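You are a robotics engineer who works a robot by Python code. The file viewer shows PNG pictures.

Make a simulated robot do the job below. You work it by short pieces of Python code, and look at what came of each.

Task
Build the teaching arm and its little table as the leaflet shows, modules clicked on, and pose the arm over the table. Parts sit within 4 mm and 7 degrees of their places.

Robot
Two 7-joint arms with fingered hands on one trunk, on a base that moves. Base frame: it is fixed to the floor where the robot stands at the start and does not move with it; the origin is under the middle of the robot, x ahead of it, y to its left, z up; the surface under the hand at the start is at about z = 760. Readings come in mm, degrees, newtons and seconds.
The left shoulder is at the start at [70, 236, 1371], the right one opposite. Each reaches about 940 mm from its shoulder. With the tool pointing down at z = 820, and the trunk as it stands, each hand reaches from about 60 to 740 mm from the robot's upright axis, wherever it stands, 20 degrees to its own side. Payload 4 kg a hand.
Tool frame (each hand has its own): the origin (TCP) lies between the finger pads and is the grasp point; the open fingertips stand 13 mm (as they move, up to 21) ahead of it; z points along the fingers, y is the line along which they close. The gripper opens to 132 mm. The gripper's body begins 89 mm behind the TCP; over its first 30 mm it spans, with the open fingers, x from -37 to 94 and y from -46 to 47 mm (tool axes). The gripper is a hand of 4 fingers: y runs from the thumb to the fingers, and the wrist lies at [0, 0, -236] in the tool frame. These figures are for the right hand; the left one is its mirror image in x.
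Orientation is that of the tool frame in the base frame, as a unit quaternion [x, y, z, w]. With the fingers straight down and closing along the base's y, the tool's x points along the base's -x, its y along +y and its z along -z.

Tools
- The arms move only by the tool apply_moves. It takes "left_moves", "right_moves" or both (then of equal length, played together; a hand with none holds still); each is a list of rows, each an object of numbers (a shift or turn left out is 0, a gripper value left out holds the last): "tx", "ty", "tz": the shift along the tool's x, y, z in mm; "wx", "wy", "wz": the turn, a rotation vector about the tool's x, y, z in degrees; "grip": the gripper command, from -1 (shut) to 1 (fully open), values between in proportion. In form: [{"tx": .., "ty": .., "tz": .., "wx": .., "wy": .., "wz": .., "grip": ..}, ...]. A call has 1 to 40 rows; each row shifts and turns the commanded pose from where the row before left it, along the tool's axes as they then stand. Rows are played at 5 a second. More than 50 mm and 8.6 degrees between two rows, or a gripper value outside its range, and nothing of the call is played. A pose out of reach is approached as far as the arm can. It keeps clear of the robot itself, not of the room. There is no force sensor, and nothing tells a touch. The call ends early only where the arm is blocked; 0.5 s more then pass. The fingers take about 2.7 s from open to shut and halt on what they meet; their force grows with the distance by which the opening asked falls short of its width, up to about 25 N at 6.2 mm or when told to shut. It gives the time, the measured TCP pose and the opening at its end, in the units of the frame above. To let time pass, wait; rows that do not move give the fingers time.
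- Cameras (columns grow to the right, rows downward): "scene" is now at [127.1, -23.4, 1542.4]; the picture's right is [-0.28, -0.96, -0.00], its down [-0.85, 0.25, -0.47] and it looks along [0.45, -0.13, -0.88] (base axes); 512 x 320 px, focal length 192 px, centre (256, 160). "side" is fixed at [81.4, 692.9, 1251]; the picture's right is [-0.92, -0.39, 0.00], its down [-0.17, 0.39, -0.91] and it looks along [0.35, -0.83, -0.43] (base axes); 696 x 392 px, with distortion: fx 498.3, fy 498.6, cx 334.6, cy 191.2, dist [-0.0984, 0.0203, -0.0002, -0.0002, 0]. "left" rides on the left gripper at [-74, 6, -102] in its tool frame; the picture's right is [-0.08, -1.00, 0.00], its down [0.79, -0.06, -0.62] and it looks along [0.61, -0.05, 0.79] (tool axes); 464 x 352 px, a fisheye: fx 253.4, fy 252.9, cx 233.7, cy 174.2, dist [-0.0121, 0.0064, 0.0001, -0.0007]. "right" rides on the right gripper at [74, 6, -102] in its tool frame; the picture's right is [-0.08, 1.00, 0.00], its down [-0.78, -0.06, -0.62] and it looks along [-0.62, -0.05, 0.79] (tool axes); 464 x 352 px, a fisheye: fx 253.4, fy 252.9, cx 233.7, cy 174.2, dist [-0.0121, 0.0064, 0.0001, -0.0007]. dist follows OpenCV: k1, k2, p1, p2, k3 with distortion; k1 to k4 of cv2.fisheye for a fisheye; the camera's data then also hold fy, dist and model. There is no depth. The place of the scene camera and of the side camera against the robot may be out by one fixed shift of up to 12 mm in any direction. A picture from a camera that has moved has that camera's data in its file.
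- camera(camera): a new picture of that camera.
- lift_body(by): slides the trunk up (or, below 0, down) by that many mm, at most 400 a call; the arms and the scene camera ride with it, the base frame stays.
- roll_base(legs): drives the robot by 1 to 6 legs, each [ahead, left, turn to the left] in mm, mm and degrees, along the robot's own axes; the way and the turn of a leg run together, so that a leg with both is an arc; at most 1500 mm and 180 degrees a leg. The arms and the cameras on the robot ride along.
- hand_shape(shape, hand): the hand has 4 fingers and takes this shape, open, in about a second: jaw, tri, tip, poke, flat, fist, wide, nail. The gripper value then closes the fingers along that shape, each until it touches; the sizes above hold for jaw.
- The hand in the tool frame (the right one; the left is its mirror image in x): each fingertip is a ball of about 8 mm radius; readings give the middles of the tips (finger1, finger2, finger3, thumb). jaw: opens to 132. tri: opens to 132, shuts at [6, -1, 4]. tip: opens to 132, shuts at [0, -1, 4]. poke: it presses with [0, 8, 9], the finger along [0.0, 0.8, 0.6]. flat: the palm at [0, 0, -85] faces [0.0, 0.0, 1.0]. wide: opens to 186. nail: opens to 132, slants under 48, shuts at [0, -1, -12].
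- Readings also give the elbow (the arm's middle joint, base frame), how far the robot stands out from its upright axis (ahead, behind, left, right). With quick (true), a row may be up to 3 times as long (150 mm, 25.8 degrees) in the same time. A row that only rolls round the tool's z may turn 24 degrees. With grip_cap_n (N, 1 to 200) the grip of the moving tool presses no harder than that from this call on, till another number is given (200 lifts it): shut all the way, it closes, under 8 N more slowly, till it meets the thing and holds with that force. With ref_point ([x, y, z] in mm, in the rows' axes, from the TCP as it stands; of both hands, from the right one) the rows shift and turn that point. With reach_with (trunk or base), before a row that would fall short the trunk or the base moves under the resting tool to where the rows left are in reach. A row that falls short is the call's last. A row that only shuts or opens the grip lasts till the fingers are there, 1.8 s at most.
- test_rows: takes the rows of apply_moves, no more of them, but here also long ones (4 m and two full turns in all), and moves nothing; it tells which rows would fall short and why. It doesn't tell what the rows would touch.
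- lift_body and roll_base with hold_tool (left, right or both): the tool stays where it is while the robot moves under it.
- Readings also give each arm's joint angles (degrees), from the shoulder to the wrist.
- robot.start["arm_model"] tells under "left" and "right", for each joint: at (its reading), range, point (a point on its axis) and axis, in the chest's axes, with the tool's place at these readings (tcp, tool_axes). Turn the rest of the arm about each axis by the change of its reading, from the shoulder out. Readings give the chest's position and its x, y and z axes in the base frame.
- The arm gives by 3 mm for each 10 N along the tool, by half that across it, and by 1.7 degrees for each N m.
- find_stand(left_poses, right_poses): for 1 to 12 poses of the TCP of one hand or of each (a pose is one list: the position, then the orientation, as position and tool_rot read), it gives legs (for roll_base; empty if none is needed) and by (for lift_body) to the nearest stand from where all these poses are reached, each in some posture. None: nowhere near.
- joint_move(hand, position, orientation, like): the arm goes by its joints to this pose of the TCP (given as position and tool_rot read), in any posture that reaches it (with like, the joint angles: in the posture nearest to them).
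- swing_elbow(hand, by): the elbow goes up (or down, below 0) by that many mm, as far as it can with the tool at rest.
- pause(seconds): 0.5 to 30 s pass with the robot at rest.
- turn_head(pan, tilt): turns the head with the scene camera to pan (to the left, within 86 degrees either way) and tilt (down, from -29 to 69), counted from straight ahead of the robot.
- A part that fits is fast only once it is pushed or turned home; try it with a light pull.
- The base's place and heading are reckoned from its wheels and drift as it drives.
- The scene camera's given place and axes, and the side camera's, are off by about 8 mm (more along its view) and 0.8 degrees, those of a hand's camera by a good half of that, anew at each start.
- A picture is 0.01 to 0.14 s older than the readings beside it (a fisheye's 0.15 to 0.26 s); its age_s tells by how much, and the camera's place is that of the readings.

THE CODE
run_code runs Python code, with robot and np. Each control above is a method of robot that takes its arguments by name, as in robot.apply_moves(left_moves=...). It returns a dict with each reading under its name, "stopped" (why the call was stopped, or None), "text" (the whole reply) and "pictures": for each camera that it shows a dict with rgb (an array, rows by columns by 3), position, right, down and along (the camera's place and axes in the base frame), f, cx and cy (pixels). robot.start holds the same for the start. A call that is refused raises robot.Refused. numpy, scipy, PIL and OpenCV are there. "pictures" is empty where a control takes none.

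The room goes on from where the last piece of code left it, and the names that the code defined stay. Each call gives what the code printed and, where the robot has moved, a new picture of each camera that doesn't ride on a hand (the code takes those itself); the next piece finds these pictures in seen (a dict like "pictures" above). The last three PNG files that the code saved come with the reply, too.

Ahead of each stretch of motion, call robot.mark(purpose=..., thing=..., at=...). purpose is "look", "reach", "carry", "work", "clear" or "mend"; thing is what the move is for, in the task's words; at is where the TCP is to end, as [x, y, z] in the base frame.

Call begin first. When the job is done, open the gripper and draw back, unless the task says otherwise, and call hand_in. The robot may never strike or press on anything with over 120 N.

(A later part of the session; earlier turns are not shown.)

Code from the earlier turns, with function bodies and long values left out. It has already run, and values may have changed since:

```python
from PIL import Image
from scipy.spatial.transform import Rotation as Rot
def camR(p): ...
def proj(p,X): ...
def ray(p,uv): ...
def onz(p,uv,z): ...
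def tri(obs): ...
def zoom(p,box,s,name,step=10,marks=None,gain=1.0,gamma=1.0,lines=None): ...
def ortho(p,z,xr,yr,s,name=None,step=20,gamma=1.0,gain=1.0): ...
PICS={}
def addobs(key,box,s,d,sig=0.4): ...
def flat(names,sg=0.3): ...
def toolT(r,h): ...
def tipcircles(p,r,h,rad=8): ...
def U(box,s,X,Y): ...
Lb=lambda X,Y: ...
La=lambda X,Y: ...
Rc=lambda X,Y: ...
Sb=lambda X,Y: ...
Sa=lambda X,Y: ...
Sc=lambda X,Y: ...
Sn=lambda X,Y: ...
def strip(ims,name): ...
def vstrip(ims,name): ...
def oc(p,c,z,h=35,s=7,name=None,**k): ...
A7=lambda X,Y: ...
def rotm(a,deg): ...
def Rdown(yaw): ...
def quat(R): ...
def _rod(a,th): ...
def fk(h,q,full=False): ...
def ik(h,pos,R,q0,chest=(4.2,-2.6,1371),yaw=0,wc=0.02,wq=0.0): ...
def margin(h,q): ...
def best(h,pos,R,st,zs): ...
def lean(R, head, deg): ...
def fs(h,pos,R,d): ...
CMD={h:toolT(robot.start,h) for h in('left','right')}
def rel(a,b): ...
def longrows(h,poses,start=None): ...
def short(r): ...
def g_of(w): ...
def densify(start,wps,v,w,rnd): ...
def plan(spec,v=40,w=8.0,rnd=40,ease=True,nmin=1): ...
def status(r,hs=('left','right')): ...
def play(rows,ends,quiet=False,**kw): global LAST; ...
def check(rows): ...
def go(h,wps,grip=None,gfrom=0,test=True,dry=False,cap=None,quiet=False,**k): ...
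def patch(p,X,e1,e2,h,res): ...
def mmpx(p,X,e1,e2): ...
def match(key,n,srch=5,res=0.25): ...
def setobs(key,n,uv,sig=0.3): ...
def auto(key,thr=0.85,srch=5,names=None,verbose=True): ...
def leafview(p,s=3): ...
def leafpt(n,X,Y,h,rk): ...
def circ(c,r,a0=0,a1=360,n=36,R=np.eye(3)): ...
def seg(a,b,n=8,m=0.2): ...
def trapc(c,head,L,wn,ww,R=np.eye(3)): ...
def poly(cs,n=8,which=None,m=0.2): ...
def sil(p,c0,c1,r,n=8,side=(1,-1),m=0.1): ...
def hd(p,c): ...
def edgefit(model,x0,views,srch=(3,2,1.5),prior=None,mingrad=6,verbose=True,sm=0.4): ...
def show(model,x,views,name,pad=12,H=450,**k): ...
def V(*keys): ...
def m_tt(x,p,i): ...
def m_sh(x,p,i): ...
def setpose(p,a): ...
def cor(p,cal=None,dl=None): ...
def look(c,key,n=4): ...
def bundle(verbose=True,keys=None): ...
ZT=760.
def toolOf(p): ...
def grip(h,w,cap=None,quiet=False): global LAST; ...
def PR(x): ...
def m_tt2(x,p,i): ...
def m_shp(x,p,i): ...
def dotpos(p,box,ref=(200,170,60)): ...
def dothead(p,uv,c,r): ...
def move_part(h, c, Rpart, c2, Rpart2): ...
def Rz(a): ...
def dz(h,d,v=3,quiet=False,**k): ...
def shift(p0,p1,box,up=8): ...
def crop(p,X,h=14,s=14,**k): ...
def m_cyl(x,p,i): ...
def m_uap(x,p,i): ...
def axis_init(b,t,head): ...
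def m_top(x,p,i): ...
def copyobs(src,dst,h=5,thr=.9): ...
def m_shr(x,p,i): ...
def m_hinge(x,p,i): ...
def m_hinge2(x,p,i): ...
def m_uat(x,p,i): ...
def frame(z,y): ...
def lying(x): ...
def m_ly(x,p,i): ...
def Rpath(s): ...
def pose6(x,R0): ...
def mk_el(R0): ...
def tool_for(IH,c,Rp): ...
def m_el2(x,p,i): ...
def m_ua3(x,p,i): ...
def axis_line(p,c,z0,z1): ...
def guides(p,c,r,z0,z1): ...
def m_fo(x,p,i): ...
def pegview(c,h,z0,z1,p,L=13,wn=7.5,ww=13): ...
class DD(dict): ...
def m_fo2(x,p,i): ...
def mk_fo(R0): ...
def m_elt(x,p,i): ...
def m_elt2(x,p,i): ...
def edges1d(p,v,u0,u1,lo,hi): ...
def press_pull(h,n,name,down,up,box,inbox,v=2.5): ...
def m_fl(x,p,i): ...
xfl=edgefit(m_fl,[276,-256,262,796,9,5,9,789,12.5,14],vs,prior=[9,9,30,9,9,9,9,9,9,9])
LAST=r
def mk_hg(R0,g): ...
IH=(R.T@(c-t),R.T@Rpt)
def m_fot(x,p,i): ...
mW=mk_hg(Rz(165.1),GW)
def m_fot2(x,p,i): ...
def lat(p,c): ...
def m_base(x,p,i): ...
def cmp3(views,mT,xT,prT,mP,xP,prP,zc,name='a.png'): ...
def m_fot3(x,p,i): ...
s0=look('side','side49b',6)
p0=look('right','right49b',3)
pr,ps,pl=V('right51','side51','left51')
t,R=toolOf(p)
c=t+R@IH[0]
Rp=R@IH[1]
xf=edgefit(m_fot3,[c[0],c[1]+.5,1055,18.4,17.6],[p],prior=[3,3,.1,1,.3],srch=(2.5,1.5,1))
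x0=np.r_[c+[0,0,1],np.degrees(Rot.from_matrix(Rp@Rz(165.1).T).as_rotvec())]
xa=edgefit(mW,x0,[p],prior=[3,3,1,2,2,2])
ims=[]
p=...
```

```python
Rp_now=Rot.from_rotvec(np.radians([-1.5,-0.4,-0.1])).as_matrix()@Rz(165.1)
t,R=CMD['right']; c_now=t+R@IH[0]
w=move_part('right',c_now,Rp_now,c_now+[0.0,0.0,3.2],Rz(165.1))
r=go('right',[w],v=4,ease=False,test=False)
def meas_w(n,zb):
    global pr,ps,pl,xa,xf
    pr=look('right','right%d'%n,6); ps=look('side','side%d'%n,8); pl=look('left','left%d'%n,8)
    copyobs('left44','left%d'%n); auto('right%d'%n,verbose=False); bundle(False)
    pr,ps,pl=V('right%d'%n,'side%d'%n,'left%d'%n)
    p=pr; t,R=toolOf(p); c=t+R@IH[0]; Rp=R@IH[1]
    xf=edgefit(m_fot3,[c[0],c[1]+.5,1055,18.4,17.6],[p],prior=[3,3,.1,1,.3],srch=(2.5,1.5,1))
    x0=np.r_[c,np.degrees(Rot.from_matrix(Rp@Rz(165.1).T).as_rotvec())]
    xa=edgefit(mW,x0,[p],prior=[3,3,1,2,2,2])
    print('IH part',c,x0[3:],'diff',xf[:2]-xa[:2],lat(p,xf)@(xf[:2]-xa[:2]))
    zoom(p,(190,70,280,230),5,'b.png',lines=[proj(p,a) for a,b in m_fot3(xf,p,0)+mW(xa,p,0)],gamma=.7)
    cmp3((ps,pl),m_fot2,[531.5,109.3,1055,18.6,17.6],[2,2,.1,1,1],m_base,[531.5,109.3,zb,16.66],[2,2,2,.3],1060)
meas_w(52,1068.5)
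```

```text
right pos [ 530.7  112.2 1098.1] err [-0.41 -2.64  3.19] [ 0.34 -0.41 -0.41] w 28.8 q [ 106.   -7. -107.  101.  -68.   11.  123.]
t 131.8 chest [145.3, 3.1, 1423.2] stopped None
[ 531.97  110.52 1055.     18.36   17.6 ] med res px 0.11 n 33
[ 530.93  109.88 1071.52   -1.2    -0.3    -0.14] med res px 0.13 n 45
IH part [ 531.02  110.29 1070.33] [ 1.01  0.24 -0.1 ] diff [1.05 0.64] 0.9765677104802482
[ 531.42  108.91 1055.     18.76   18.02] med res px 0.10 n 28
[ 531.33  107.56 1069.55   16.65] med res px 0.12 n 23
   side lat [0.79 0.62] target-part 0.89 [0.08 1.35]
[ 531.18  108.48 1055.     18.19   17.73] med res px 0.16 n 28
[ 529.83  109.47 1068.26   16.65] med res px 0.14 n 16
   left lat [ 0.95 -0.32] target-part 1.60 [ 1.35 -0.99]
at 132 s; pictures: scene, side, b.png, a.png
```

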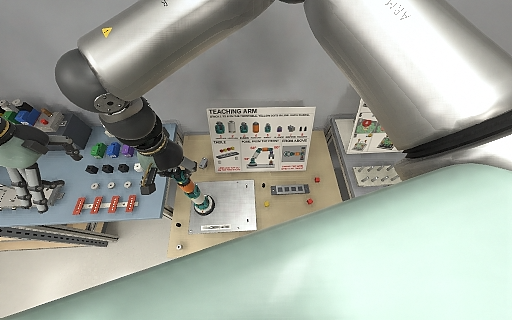

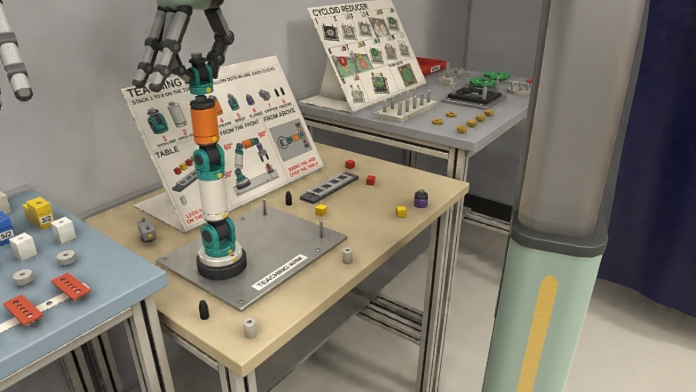

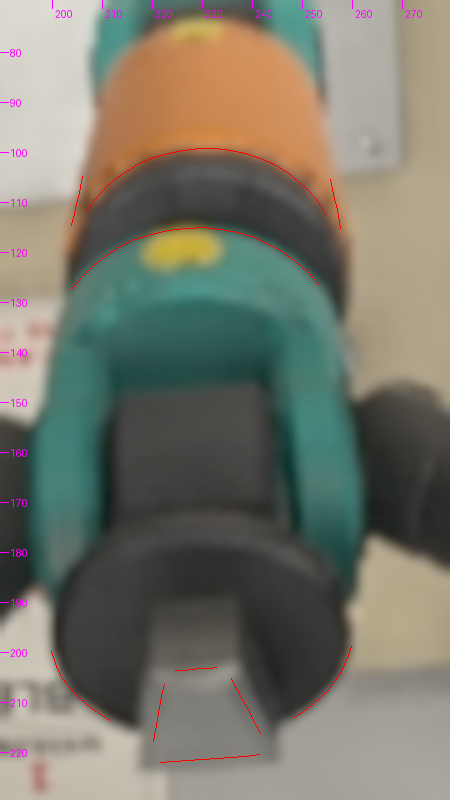

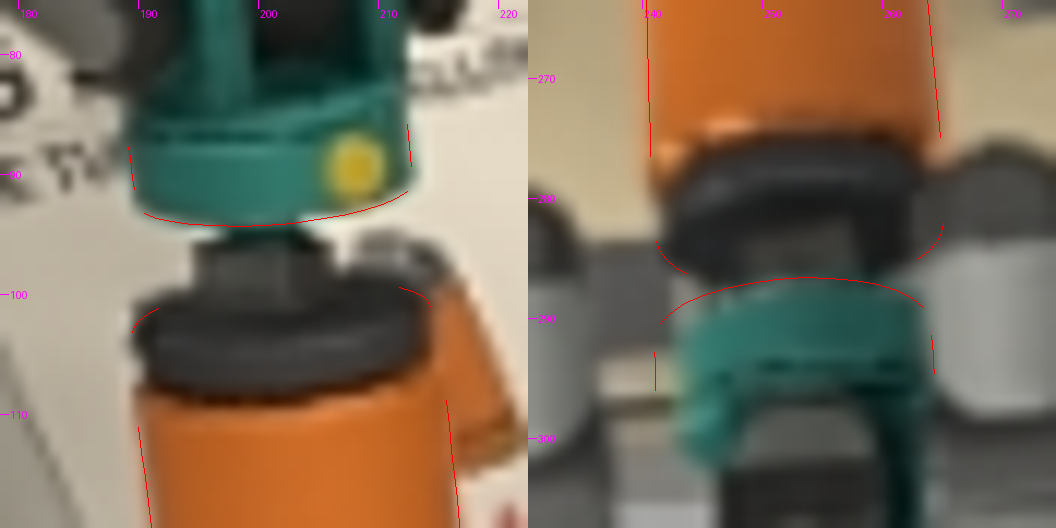

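```python
Rp_now=Rot.from_rotvec(np.radians([-1.0,-0.3,-0.1])).as_matrix()@Rz(165.1)
t,R=CMD['right']; c_now=t+R@(IH[0]-[0,0,0.5])
w=move_part('right',c_now,Rp_now,c_now+[0.5,1.0,-2.0],Rz(165.1))
robot.mark(purpose='carry',thing='wrist module onto the forearm',at=[float(w[0][0]),float(w[0][1]),float(w[0][2]-10)])
r=go('right',[w],v=4,ease=False,test=False)
meas_w(53,1067.5)
```

```text
right pos [ 531.5  112.3 1095.7] err [-0.25 -3.05  2.78] [ 0.44 -0.27 -0.51] w 28.8 q [ 105.   -6. -107.  101.  -68.   11.  123.]
t 132.4 chest [145.4, 3.1, 1423.2] stopped None
[ 532.04  110.93 1055.     18.71   17.56] med res px 0.20 n 35
[ 531.8   111.77 1068.76   -0.      0.24   -0.16] med res px 0.11 n 46
IH part [ 531.86  112.26 1067.72] [ 2.28  0.63 -0.1 ] diff [ 0.24 -0.83] -0.6935466726045869
[ 531.41  108.92 1055.     18.76   17.97] med res px 0.10 n 28
[ 531.71  109.4  1067.94   16.7 ] med res px 0.10 n 24
   side lat [0.79 0.62] target-part -0.54 [-0.3  -0.48]
[ 531.42  108.56 1055.     18.24   17.72] med res px 0.19 n 29
[ 532.25  109.31 1066.24   14.75] med res px 0.18 n 21
   left lat [ 0.95 -0.32] target-part -0.55 [-0.84 -0.75]
at 132 s; pictures: scene, side, b.png, a.png
```

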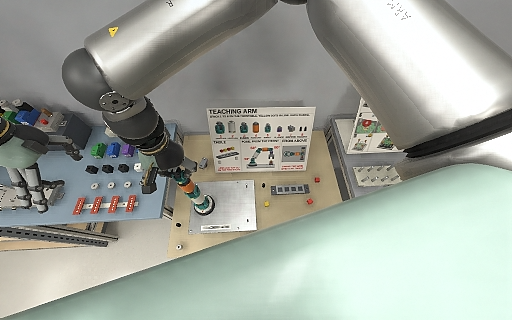

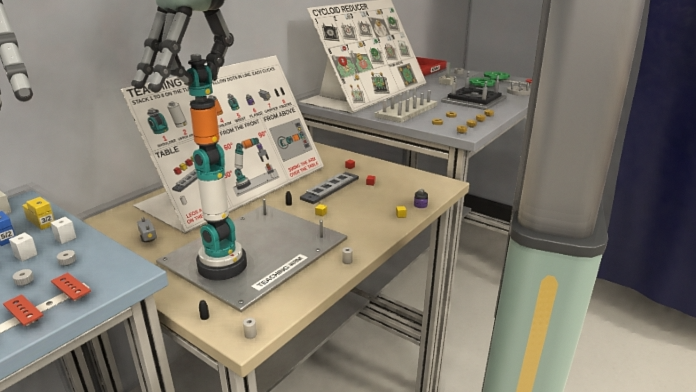

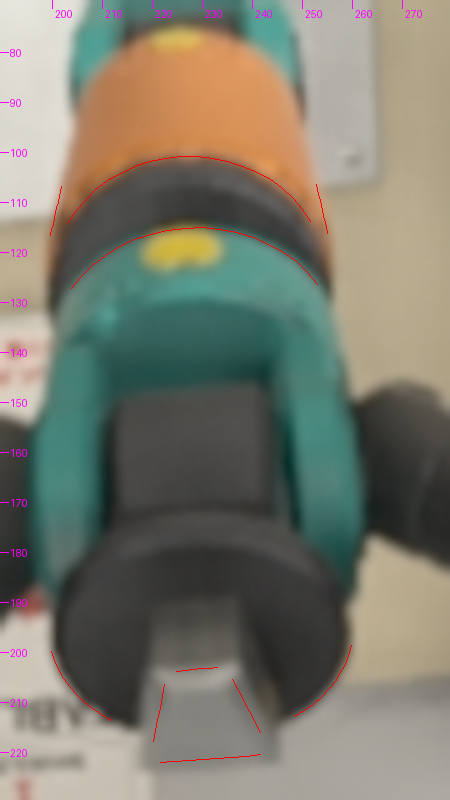

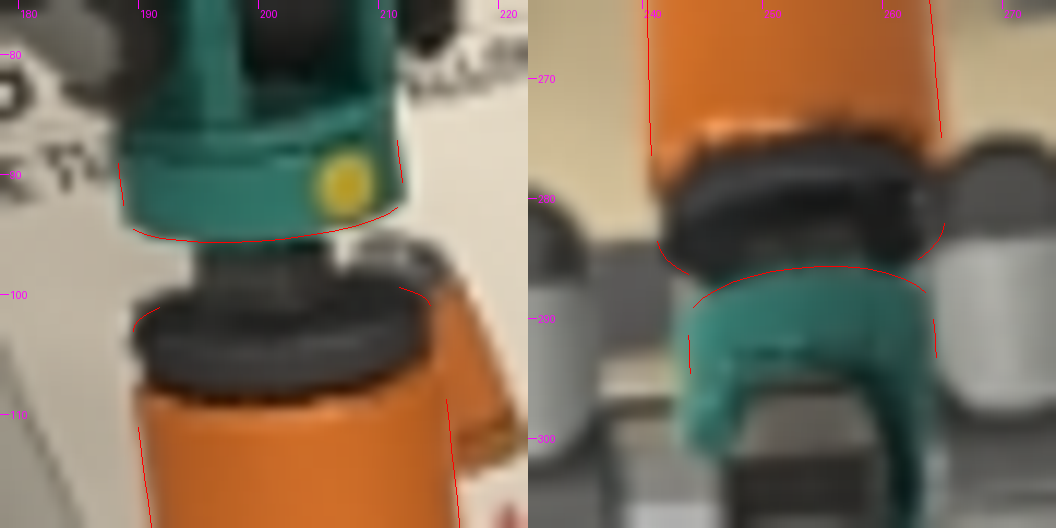

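```python
t,R=CMD['right']; s0=ps; p0=pr
r=go('right',[(t+[-0.1,-0.5,-1],R),(t+[-0.1,-0.5,-6.0],R)],v=2,rnd=0.3,ease=False,test=False)
pr=look('right','right54',4); ps=look('side','side54',6)
print('part',shift(s0,ps,(190,76,212,90)),'in hand',shift(p0,pr,(200,130,258,215)),'forearm',shift(s0,ps,(186,112,222,145)))
strip([zoom(pr,(190,70,280,230),4,None,gamma=.7),crop(ps,(531,109,1070),30,10)],'a.png')
```

```text
right pos [ 531.4  113.1 1091.3] err [-0.25 -1.75  4.38] [ 0.44 -0.27 -0.51] w 28.8 q [ 105.   -6. -107.  101.  -67.   10.  123.]
t 133.4 chest [145.1, 4.0, 1421.9] stopped None
part (array([0.38, 3.88]), 0.939) in hand (array([0.12, 0.38]), 0.977) forearm (array([0., 0.]), 0.998)
at 133 s; pictures: scene, side, a.png
```

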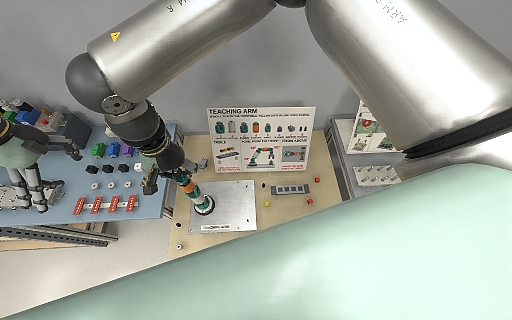

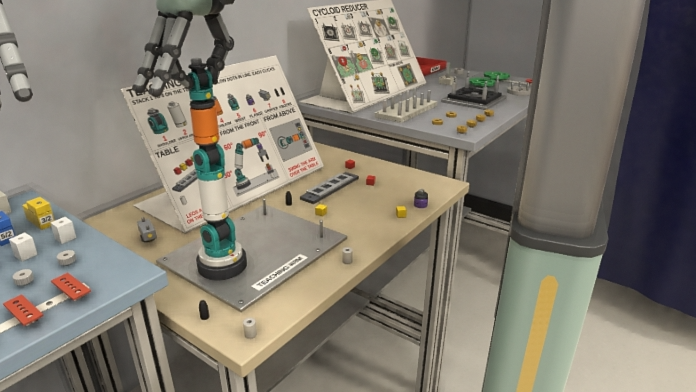

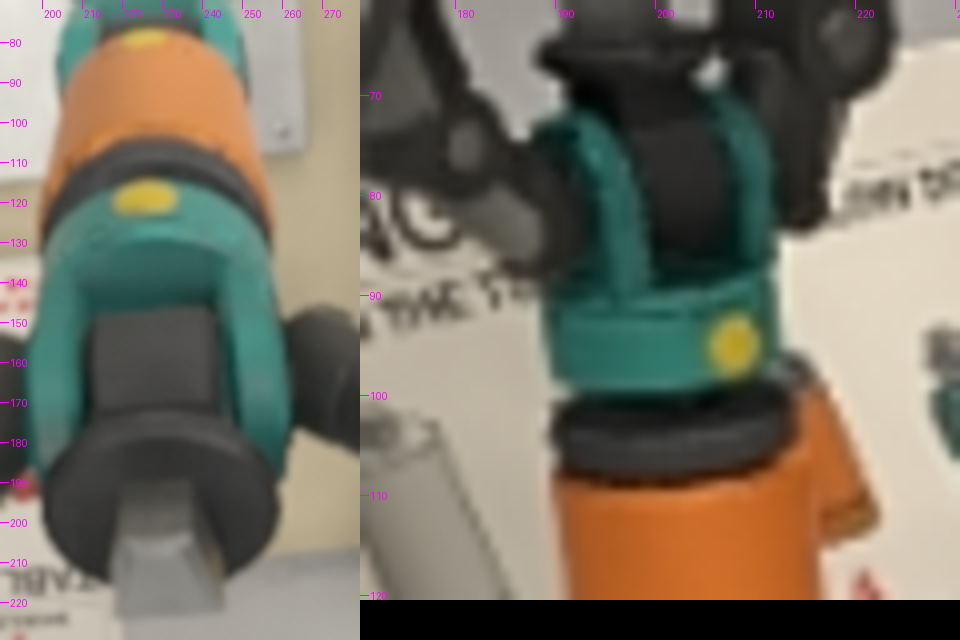

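```python
S,P=press_pull('right',55,'wrist module',12.0,6.8,(191,84,212,98),(200,130,258,215))
strip([crop(s,(531,109,1070),30,7) for s in S],'a.png')
p=S[2]; xw=edgefit(m_base,[531.4,108.9,1055.5,16.66],[p],prior=[.3,.3,2,.3],srch=(2,1.5,1))
```

```text
right pos [ 531.3  113.  1083.7] err [-0.35 -1.85  8.78] [ 0.43 -0.39 -0.4 ] w 28.9 q [ 104.   -7. -108.  100.  -67.    9.  122.]
t 134.7 chest [144.1, 2.8, 1422.7] stopped None
press: part (array([0.38, 4.  ]), 0.957) in hand (array([0.62, 1.38]), 0.977)
right pos [ 529.8  112.5 1085.4] err [-1.85 -2.35  3.68] [ 0.33 -0.26 -0.4 ] w 27.6 q [ 104.   -6. -108.  101.  -67.    9.  123.]
t 135.4 chest [145.7, 3.1, 1422.2] stopped None
pull: part (array([ 0.25, -0.12]), 0.975) in hand (array([-0.88, -1.  ]), 0.987)
[ 531.43  108.92 1056.15   16.72] med res px 0.20 n 21
at 135 s; pictures: scene, side, a.png
```

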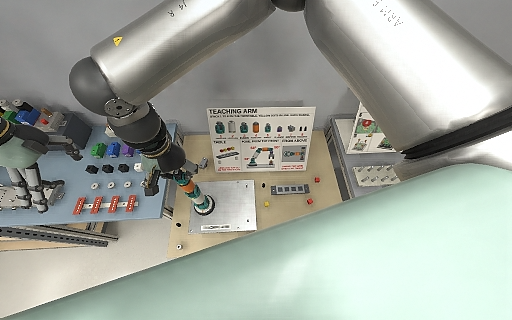

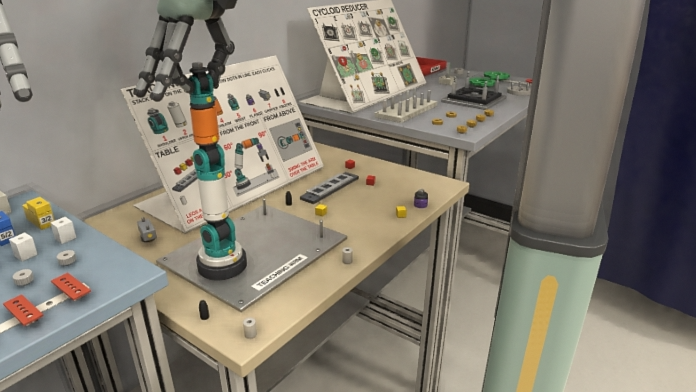

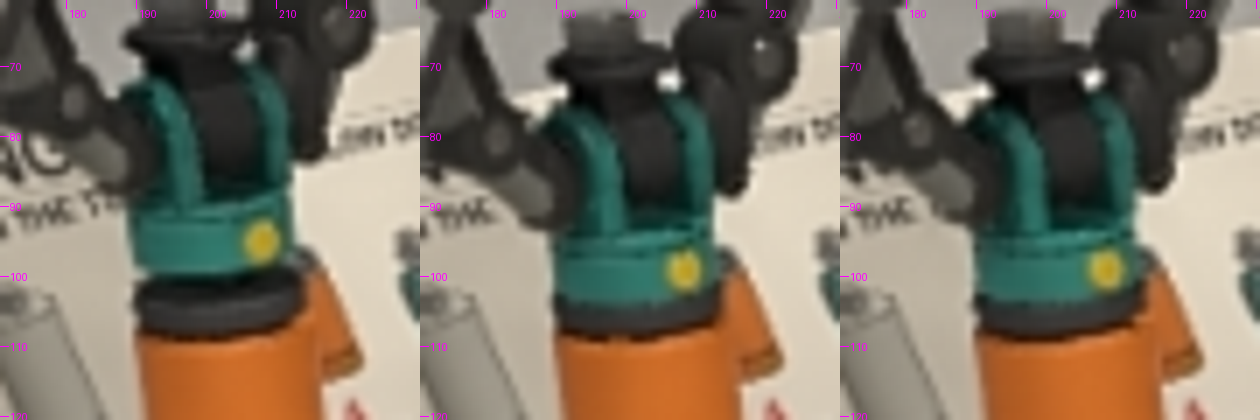

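```python
r=dz('right',3.6,v=4); s3=look('side','side58',8); p3=look('right','right58',3)
print('pull: part',shift(S[1],s3,(191,88,212,102)),'in hand',shift(P[2],p3,(200,130,258,215)))
strip([crop(s,(531,109,1070),30,7) for s in (S[1],s3)],'a.png')
```

```text
right pos [ 531.4  112.5 1086.6] err [-0.25 -2.35  1.28] [ 0.21 -0.24 -0.39] w 26.6 q [ 104.   -6. -108.  101.  -67.   10.  123.]
t 135.8 chest [145.9, 3.2, 1422.2] stopped None
pull: part (array([ 0.12, -0.12]), 0.986) in hand (array([ 0.25, -0.75]), 0.988)
at 136 s; pictures: scene, side, a.png
```

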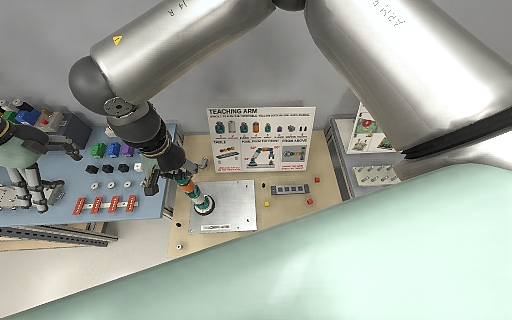

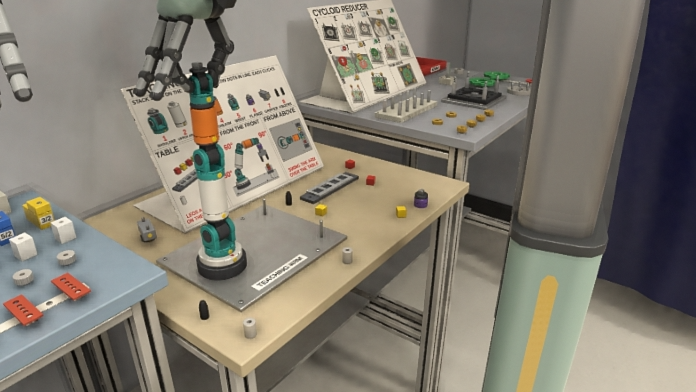

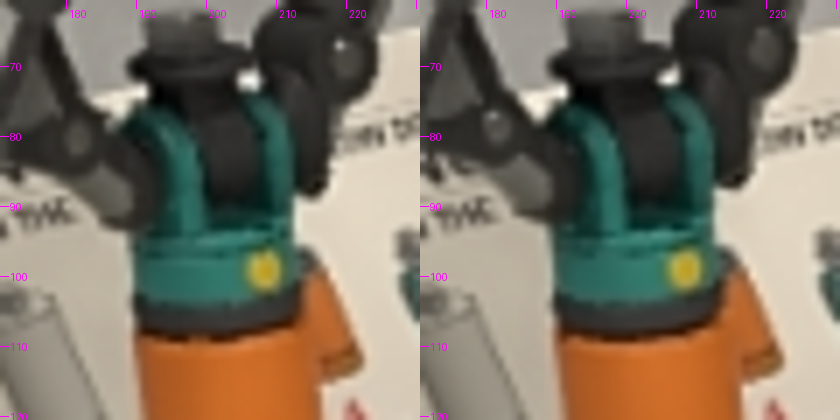

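```python
t,R=CMD['right']
robot.mark(purpose='clear',thing='wrist module',at=[float(t[0]),float(t[1]),1135.])
grip('right',52,quiet=True)
pr=look('right','right59',4); ps=look('side','side59',6)
wps=[((t[0]-2,t[1]-4,1140),Rdown(-15)),((470,-60,1090),Rdown(15)),((340,-225,900),Rdown(60)),((278,-258,840),Rdown(70.6)),((276.3,-257.3,822),Rdown(70.6))]
go('right',wps,v=40,w=8,dry=True)
robot.mark(purpose='reach',thing='flange',at=[276.3,-257.3,778.])
r=go('right',wps,v=40,w=8,rnd=25)
pr=look('right','right60',6); ps=look('side','side60',8); pl=look('left','left60',8)
copyobs('left44','left60'); auto('right60'); bundle(False)
pr,ps,pl=V('right60','side60','left60')
Image.fromarray(np.asarray(pr['rgb'],np.uint8)).resize((928,704),Image.BICUBIC).save('a.png')
print(xfl)
x=edgefit(m_fl,xfl,[pr,ps],prior=[3,3,5,1,1,1,1,1,1,1])
show(m_fl,x,[pr,ps],'b.png')
strip([crop(ps,(531,109,1085),30,10),crop(pl,(531,109,1085),30,10)],'c.png')
```

```text
17 every row is in reach
right pos [ 276.6 -256.2  821.5] err [ 0.3  1.1 -0.5] [ 0.45 -0.24 -0.23] w 52.2 q [  44.   63. -123.  127.  -22.  -54.  -37.]
t 142.1 chest [143.4, 1.0, 1420.7] stopped None
right60 k2(0.99 1.2,1.7) k3(0.99 1.1,1.8) k4(0.99 1.0,1.7) hR(0.96 0.8,1.6) Lcu(1.00 -1.7,0.5)
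[ 276.25 -257.28  250.62  796.71    9.22    3.78    9.62  786.97   13.94   14.43]
[ 275.72 -256.33  250.26  797.38    9.06    3.91    9.75  786.96   13.76   14.63] med res px 0.11 n 78
at 142 s; pictures: scene, side, a.png, b.png, c.png
```

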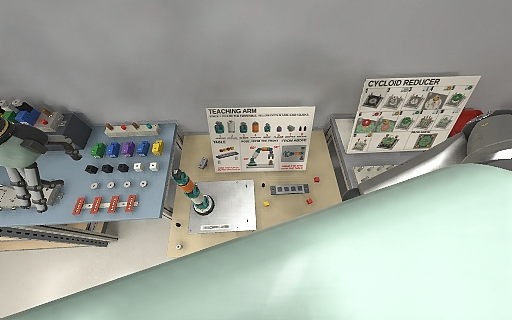

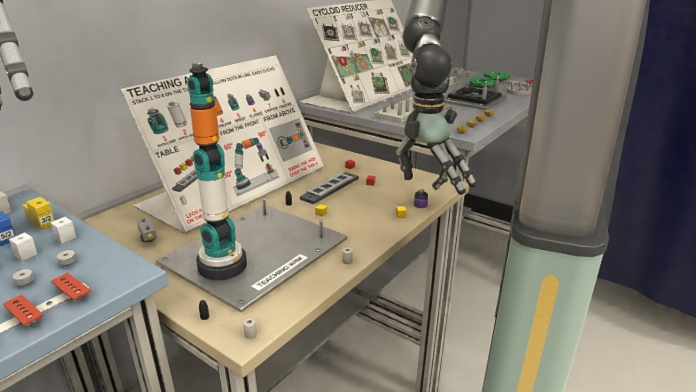

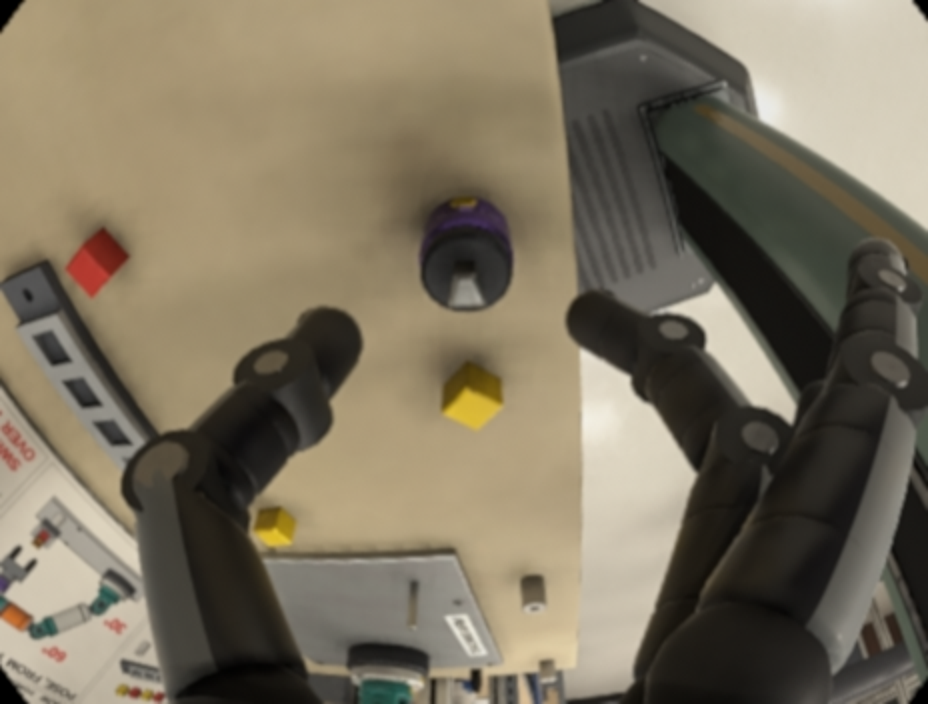

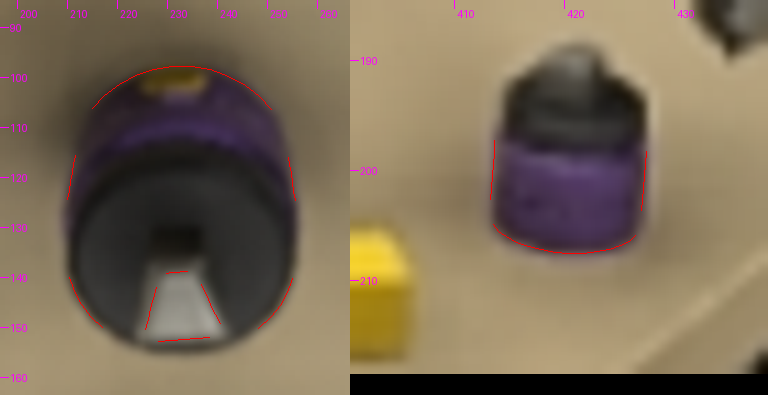

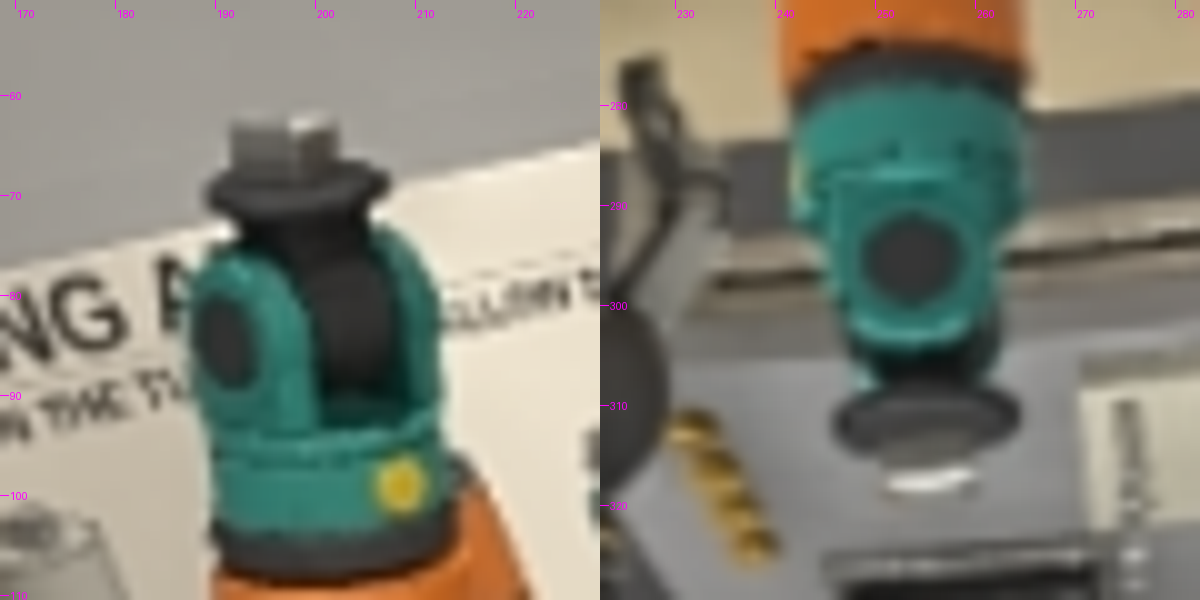

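```python
xfl2=x.copy()
t,R=toolOf(pr); e=t-CMD['right'][0]; print('e',e)
Rg=Rdown(70.3); tg=np.array([xfl2[0],xfl2[1],777.5])-Rg@np.array([0,-0.6,0])-e
r=go('right',[(np.r_[tg[:2],805],Rg),(tg,Rg)],v=14,grip=42,rnd=5)
pr=look('right','right61',4); auto('right61'); bundle(False); pr=V('right61')[0]
x=edgefit(m_fl,xfl2,[pr],prior=[3,3,5,.1,.1,.1,.1,.1,.1,.1]); t,R=toolOf(pr); print('in tool',R.T@(np.r_[x[:2],ZT]-t))
zoom(pr,(160,100,310,240),6,'a.png',gamma=.7,lines=[proj(pr,a) for a,b in m_fl(x,pr,0)])
```

```text
e [ 0.04 -0.76 -0.77]
right pos [ 275.3 -254.8  777. ] err [ 0.18  0.56 -1.27] [ 0.48 -0.08 -0.41] w 43.1 q [  40.   58. -123.  119.  -17.  -51.  -40.]
t 143.5 chest [143.3, 1.0, 1420.7] stopped None
right61 k1(0.96 -1.7,-2.7) k2(0.97 -1.7,-2.6) k3(0.97 -2.0,-2.2)
[ 274.49 -255.28  249.86  797.38    9.05    3.91    9.75  786.97   13.79   14.63] med res px 0.12 n 45
in tool [ 1.94 -0.47 17.68]
at 143 s; pictures: scene, side, a.png
```

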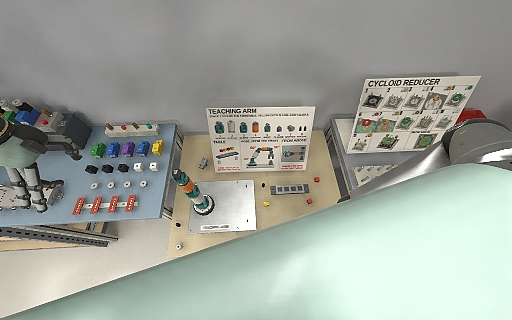

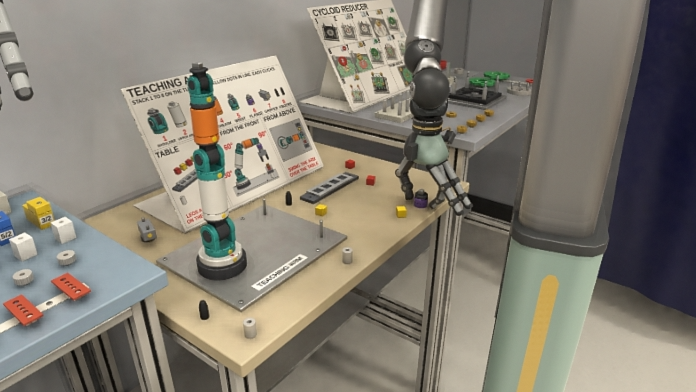

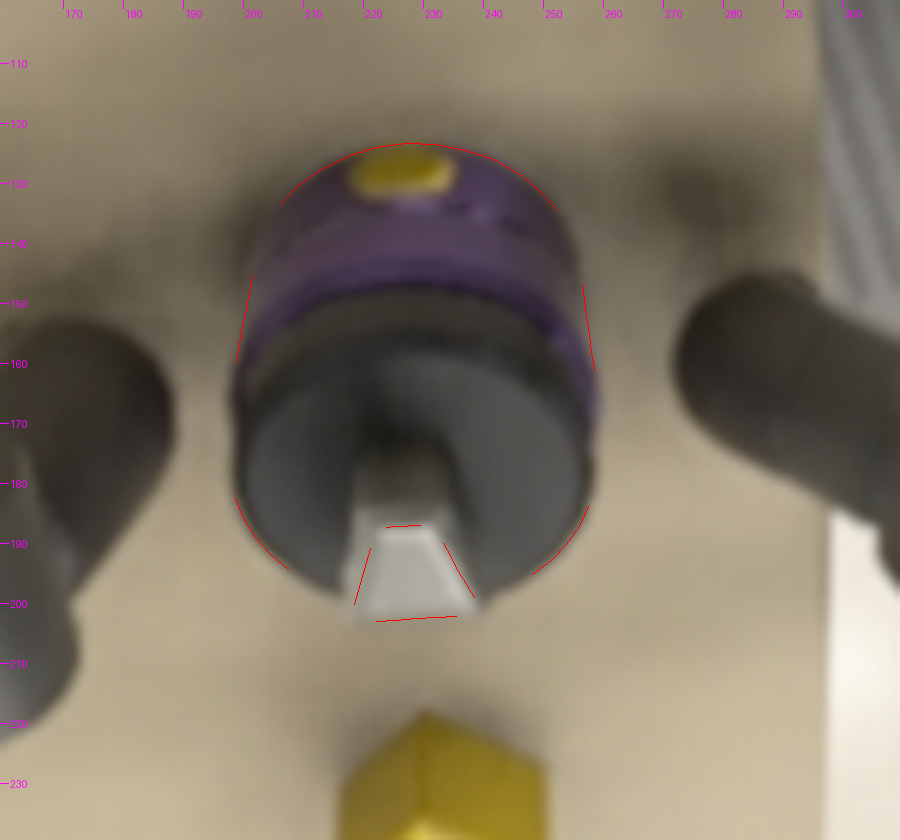

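```python
GF=dict(rb=14.63,zd=786.96-ZT,rd=13.78,zp=797.38-ZT,L=9.06,wn=3.91,ww=9.75)
def mk_fl(R0,g):
    def m(x,p,i):
        c,R=pose6(x,R0); z=R[:,2]; d=R.T@(p['position']-c); a=np.degrees(np.arctan2(d[1],d[0]))
        if np.linalg.norm(d)>230: return [circ(c+z*.4,g['rb'],a-70,a+70,14,R)]+sil(p,c+z*1.5,c+z*18,g['rb'],6)
        return [circ(c+z*.5,g['rb'],a-55,a+55,18,R)]+sil(p,c+z*2,c+z*18,g['rb'],6)+[circ(c+z*g['zd'],g['rd'],a+90,a+135,8,R),circ(c+z*g['zd'],g['rd'],a-135,a-90,8,R)]+poly(trapc(c+z*g['zp'],0,g['L'],g['wn'],g['ww'],R),n=5)
    return m
mF=mk_fl(Rz(250.2),GF)
for k in ('right60','right61'):
    p=V(k)[0]; xx=edgefit(mF,[275,-255.7,ZT,0,0,0],[p],prior=[5,5,5,.2,.2,3]); t,R=toolOf(p); print(k,'in tool',R.T@(xx[:3]-t),t)
print(ZT, LAST['right_fingertips'])
```

```text
[ 275.74 -256.36  759.9    -0.01   -0.01   -0.1 ] med res px 0.10 n 63
right60 in tool [-0.98  1.2  61.31] [ 276.35 -258.12  821.2 ]
[ 274.39 -255.46  760.29    0.     -0.     -0.2 ] med res px 0.10 n 57
right61 in tool [ 2.15 -0.43 17.39] [ 274.67 -253.46  777.7 ]
760.0 [[22.6, 98.5, -7.2], [0.2, 29.0, 4.6], [-22.8, 102.5, -12.1], [-0.1, -31.3, 3.0]]
at 143 s; pictures: none, as the robot has not moved
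```

```python
t,R=CMD['right']
go('right',[(t+R@np.array([1.7,0,0]),R)],v=5,ease=False,test=False,quiet=True)
r=grip('right',21,cap=15)
p0=look('right','right62',3)
robot.mark(purpose='carry',thing='flange onto the wrist',at=[531.,109.,1121.])
r=dz('right',40,v=12)
pr=look('right','right63',6); ps=look('side','side63',8); auto('right63'); bundle(False); pr,ps=V('right63','side63')
print('in hand',shift(p0,pr,(205,150,250,205)))
t,R=toolOf(pr); c0=t+R@np.array([0.3,-.6,17.5])
xx=edgefit(mF,np.r_[c0,0,0,0],[pr],prior=[5,5,5,3,3,3]); c,Rp=pose6(xx,Rz(250.2)); IH=(R.T@(c-t),R.T@Rp); print(IH)
x2=edgefit(mF,xx,[pr,ps],prior=[5,5,5,3,3,3])
show(mF,xx,[pr,ps],'a.png',gamma=.7)
```

```text
right pos [ 274.7 -256.   777.2] err [ 0.16  0.96 -1.07] [ 0.48 -0.08 -0.41] w 27.6 q [  40.   59. -123.  119.  -16.  -51.  -40.]
t 145.5 chest [143.3, 1.0, 1420.7] stopped None
[[22.4, 89.9, -2.4], [0.1, 19.1, 3.8], [-22.8, 89.2, -1.7], [-0.4, -23.4, 3.0]]
right pos [ 274.4 -256.   817.2] err [-0.14  0.96 -1.07] [ 0.45 -0.24 -0.41] w 27.6 q [  42.   63. -122.  126.  -22.  -54.  -38.]
t 146.8 chest [143.1, 0.9, 1420.7] stopped None
right63 k4(0.99 4.6,0.5) hR(0.97 4.2,0.0) Lcu(1.00 -0.8,3.1)
in hand (array([0.88, 0.  ]), 0.984)
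[ 274.37 -256.06  798.62    0.55   -0.06   -0.37] med res px 0.11 n 59
(array([-0.76, -0.62, 16.8 ]), array([[ 1.,  0.,  0.],
       [ 0., -1., -0.],
       [ 0.,  0., -1.]]))
[ 274.35 -256.08  798.67    0.61   -0.06   -0.72] med res px 0.11 n 83
at 147 s; pictures: scene, side, a.png
```

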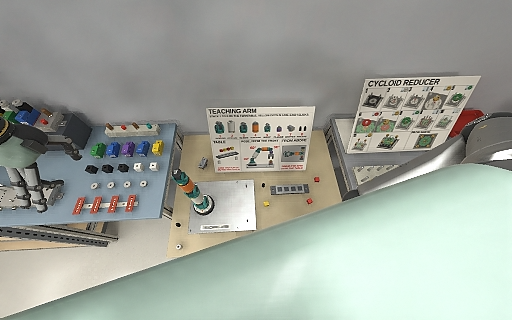

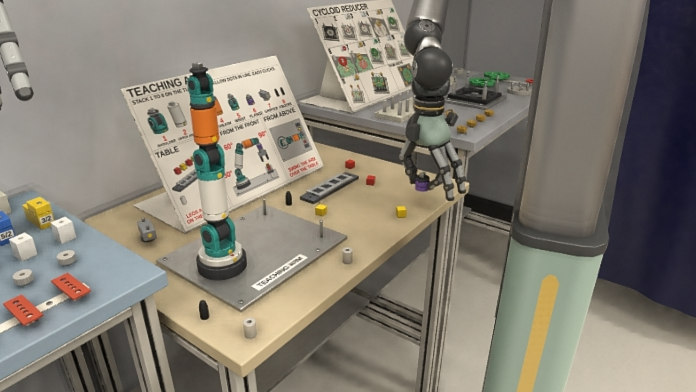

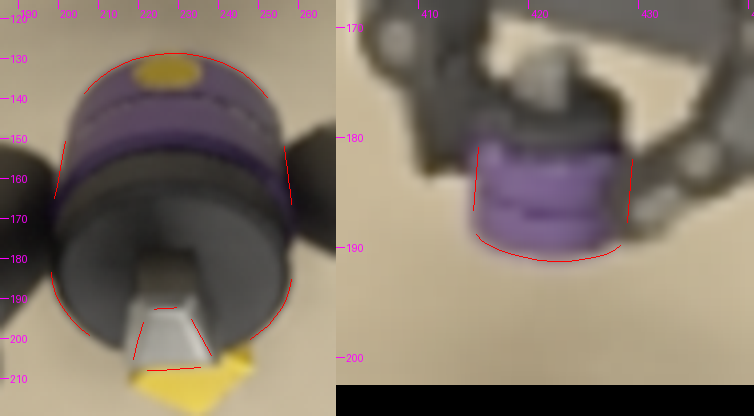

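```python
def m_wt(x,p,i):
    cx,cy,z,r=x; a=hd(p,(cx,cy,0))
    if p['name']=='right': return [circ((cx,cy,z),r,a+90,a+140,10),circ((cx,cy,z),r,a-140,a-90,10)]
    return [circ((cx,cy,z-.3),r,a+85,a+125,6),circ((cx,cy,z-.3),r,a-125,a-85,6),circ((cx,cy,z-2),r,a-88,a-50,6),circ((cx,cy,z-2),r,a+50,a+88,6)]
auto('right59'); bundle(False)
vs=V('side60','left60','right59')
xwt=edgefit(m_wt,[531.4,108.9,1103,13],vs[:2],srch=(2,1.5,1))
for p in vs:
    x=edgefit(m_wt,xwt,[p],prior=[2,2,1,.3],srch=(3,1.5,1)); print(p['name'],lat(p,x)@(x[:2]-[531.4,108.9]))
ims=[]
for p in vs:
    L=[proj(p,a) for a,b in m_wt(xwt,p,0)]+[proj(p,np.array(trapc((xwt[0],xwt[1],z),165.1,12,7,10.5)+[trapc((xwt[0],xwt[1],z),165.1,12,7,10.5)[0]])) for z in (xwt[2]+8.3,)]
    u=proj(p,(531.4,108.9,1106))[0]; h=45 if p['name']=='right' else 14
    ims.append(zoom(p,(u[0]-h,u[1]-h,u[0]+h,u[1]+h),6 if h>20 else 18,None,gamma=.7,lines=L))
strip(ims,'a.png')
```

```text
right59 k1(0.98 -0.3,0.0) k2(0.97 -0.1,-0.5) k3(0.96 -0.2,0.2) k4(0.93 -0.5,-0.3) hL(0.97 -0.2,-0.3) Lsw(0.90 0.2,0.1) L90(0.92 0.3,0.1) Lgr(0.97 0.3,0.1) Llg(0.95 -0.6,-0.1) Lel(0.90 -0.3,0.8) Lcu(0.99 0.3,-0.2)
[ 531.8   108.63 1103.22   13.08] med res px 0.12 n 48
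[ 531.78  108.59 1103.25   13.08] med res px 0.10 n 24
side 0.11050256302521234
[ 531.79  108.68 1103.18   13.07] med res px 0.09 n 24
left 0.4406495422120705
[ 530.23  110.06 1103.16   15.07] med res px 0.12 n 14
right 0.6422643976603127
at 147 s; pictures: a.png
```

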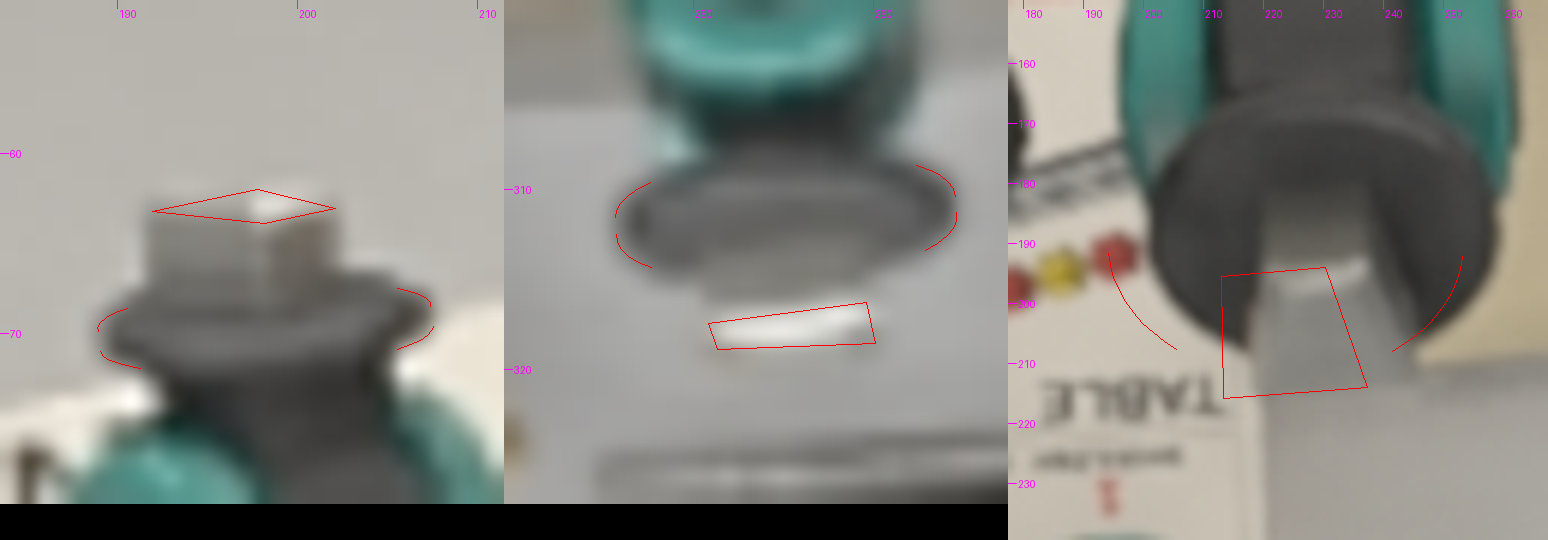

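```python
tt,Rt=tool_for(IH,(531.8,108.6+3.3,1119.5-3.0),Rz(165.1))
Rt=Rot.from_rotvec(np.radians([-0.4,0.3,0])).as_matrix()@Rt
wps=[((300,-245,860),Rdown(68)),((380,-190,960),Rdown(50)),((480,-50,1120),Rdown(10)),(tt+[-6,-22,18],Rt),(tt,Rt)]
r=go('right',wps,v=40,w=8)
mF=mk_fl(Rz(165.1),GF)
def m_cyl(x,p,i):
    cx,cy,z,r=x; a=hd(p,(cx,cy,0))
    return [circ((cx,cy,z+.4),r,a-70,a+70,14)]+sil(p,(cx,cy,z+1.5),(cx,cy,z+8),r,5)
def m_wt2(x,p,i):
    cx,cy,z,r=x; a=hd(p,(cx,cy,0))
    return [circ((cx,cy,z-2),r,a-60,a+60,20)]
def meas_f(n,zb):
    global pr,ps,pl,xa,xf
    pr=look('right','right%d'%n,6); ps=look('side','side%d'%n,8); pl=look('left','left%d'%n,8)
    copyobs('left44','left%d'%n); auto('right%d'%n,verbose=False); bundle(False)
    pr,ps,pl=V('right%d'%n,'side%d'%n,'left%d'%n)
    p=pr; t,R=toolOf(p); c=t+R@IH[0]; Rp=R@IH[1]
    x0=np.r_[c,np.degrees(Rot.from_matrix(Rp@Rz(165.1).T).as_rotvec())]
    xa=edgefit(mF,x0,[p],prior=[3,3,1,2,2,2]); print('IH part',c,x0[3:])
    zoom(p,(180,60,280,220),6,'b.png',lines=[proj(p,a) for a,b in mF(xa,p,0)],gamma=.7)
    cmp3((ps,pl),m_wt,xwt,[2,2,.3,.3],m_cyl,[531.8,108.6,zb,14.6],[3,3,3,.3],1108)
meas_f(64,1119.5)
```

```text
right pos [ 531.   110.5 1136.5] err [-0.27 -2.19  3.2 ] [ 0.28 -0.2  -0.21] w 27.3 q [ 111.   -7. -105.  101.  -69.   17.  123.]
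t 150.7 chest [145.7, 2.5, 1422.0] stopped None
[ 532.21  109.37 1119.87   -0.23    0.23   -0.34] med res px 0.12 n 56
IH part [ 531.52  109.45 1120.03] [-0.22  0.17 -0.25]
[ 531.85  108.47 1103.24   13.06] med res px 0.10 n 24
[ 531.02  108.36 1118.97   14.63] med res px 0.11 n 22
   side lat [0.79 0.62] target-part 0.72 [0.83 0.1 ]
[ 531.06  107.06 1103.24   13.01] med res px 0.11 n 24
[ 534.    108.32 1119.78   14.59] med res px 0.11 n 19
   left lat [ 0.95 -0.32] target-part -2.38 [-2.94 -1.26]
at 151 s; pictures: scene, side, b.png, a.png
```

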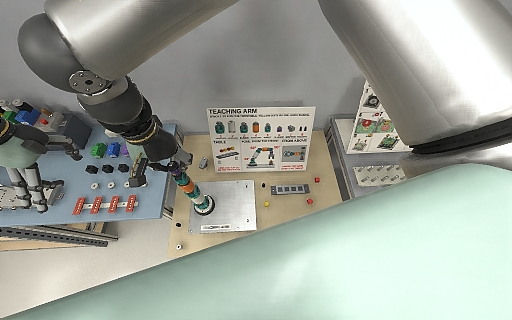

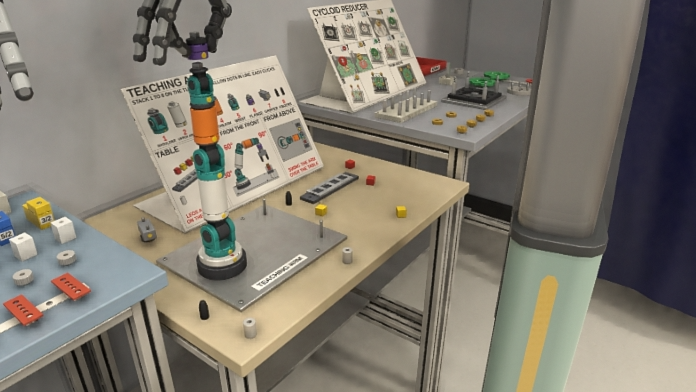

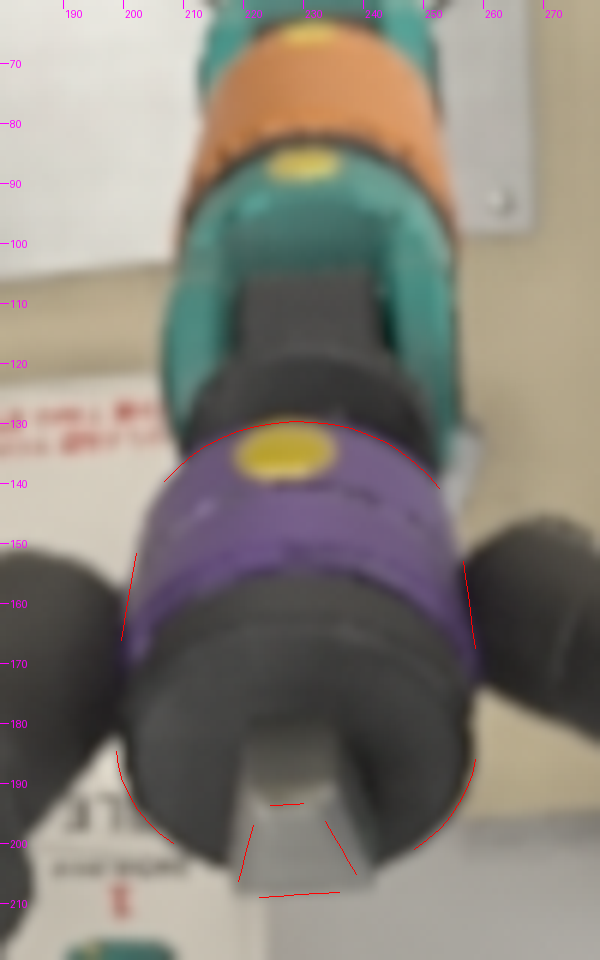

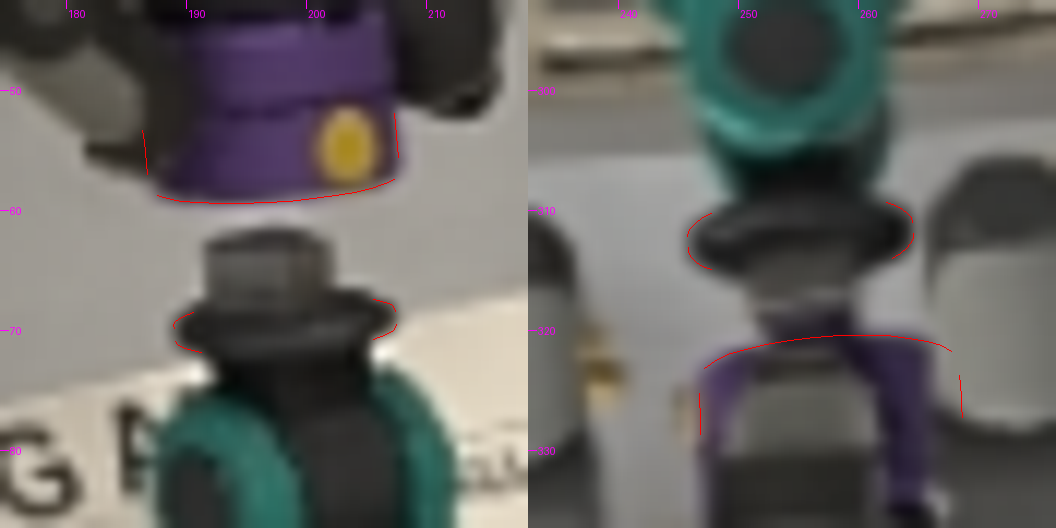

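```python
def m_wt2(x,p,i):
    cx,cy,z,r=x; a=hd(p,(cx,cy,0))
    return [circ((cx,cy,z-2),r,a+35,a+85,12),circ((cx,cy,z-2),r,a-85,a-35,12),circ((cx,cy,z-2.5),r,a-30,a+30,10)]
def rightcmp(p,xa,m,x0,prior):
    xf=edgefit(m,np.r_[xa[0],xa[1]+1,x0[2:]],[p],prior=prior,srch=(2.5,1.5,1),mingrad=2)
    print('  right diff',xf[:2]-xa[:2],'lat %.2f'%(lat(p,xf)@(xf[:2]-xa[:2])),lat(p,xf)); return xf
xf=rightcmp(pr,xa,m_wt2,np.array([0,0,1103.2,13.05]),[3,3,.1,.3])
zoom(pr,(195,95,265,165),12,'a.png',lines=[proj(pr,a) for a,b in m_wt2(xf,pr,0)+mF(xa,pr,0)],gamma=.55)
```

```text
[ 531.34  110.66 1103.2    13.06] med res px 0.25 n 20
  right diff [-0.86  1.29] lat 0.89 [0.37 0.93]
at 151 s; pictures: a.png
```

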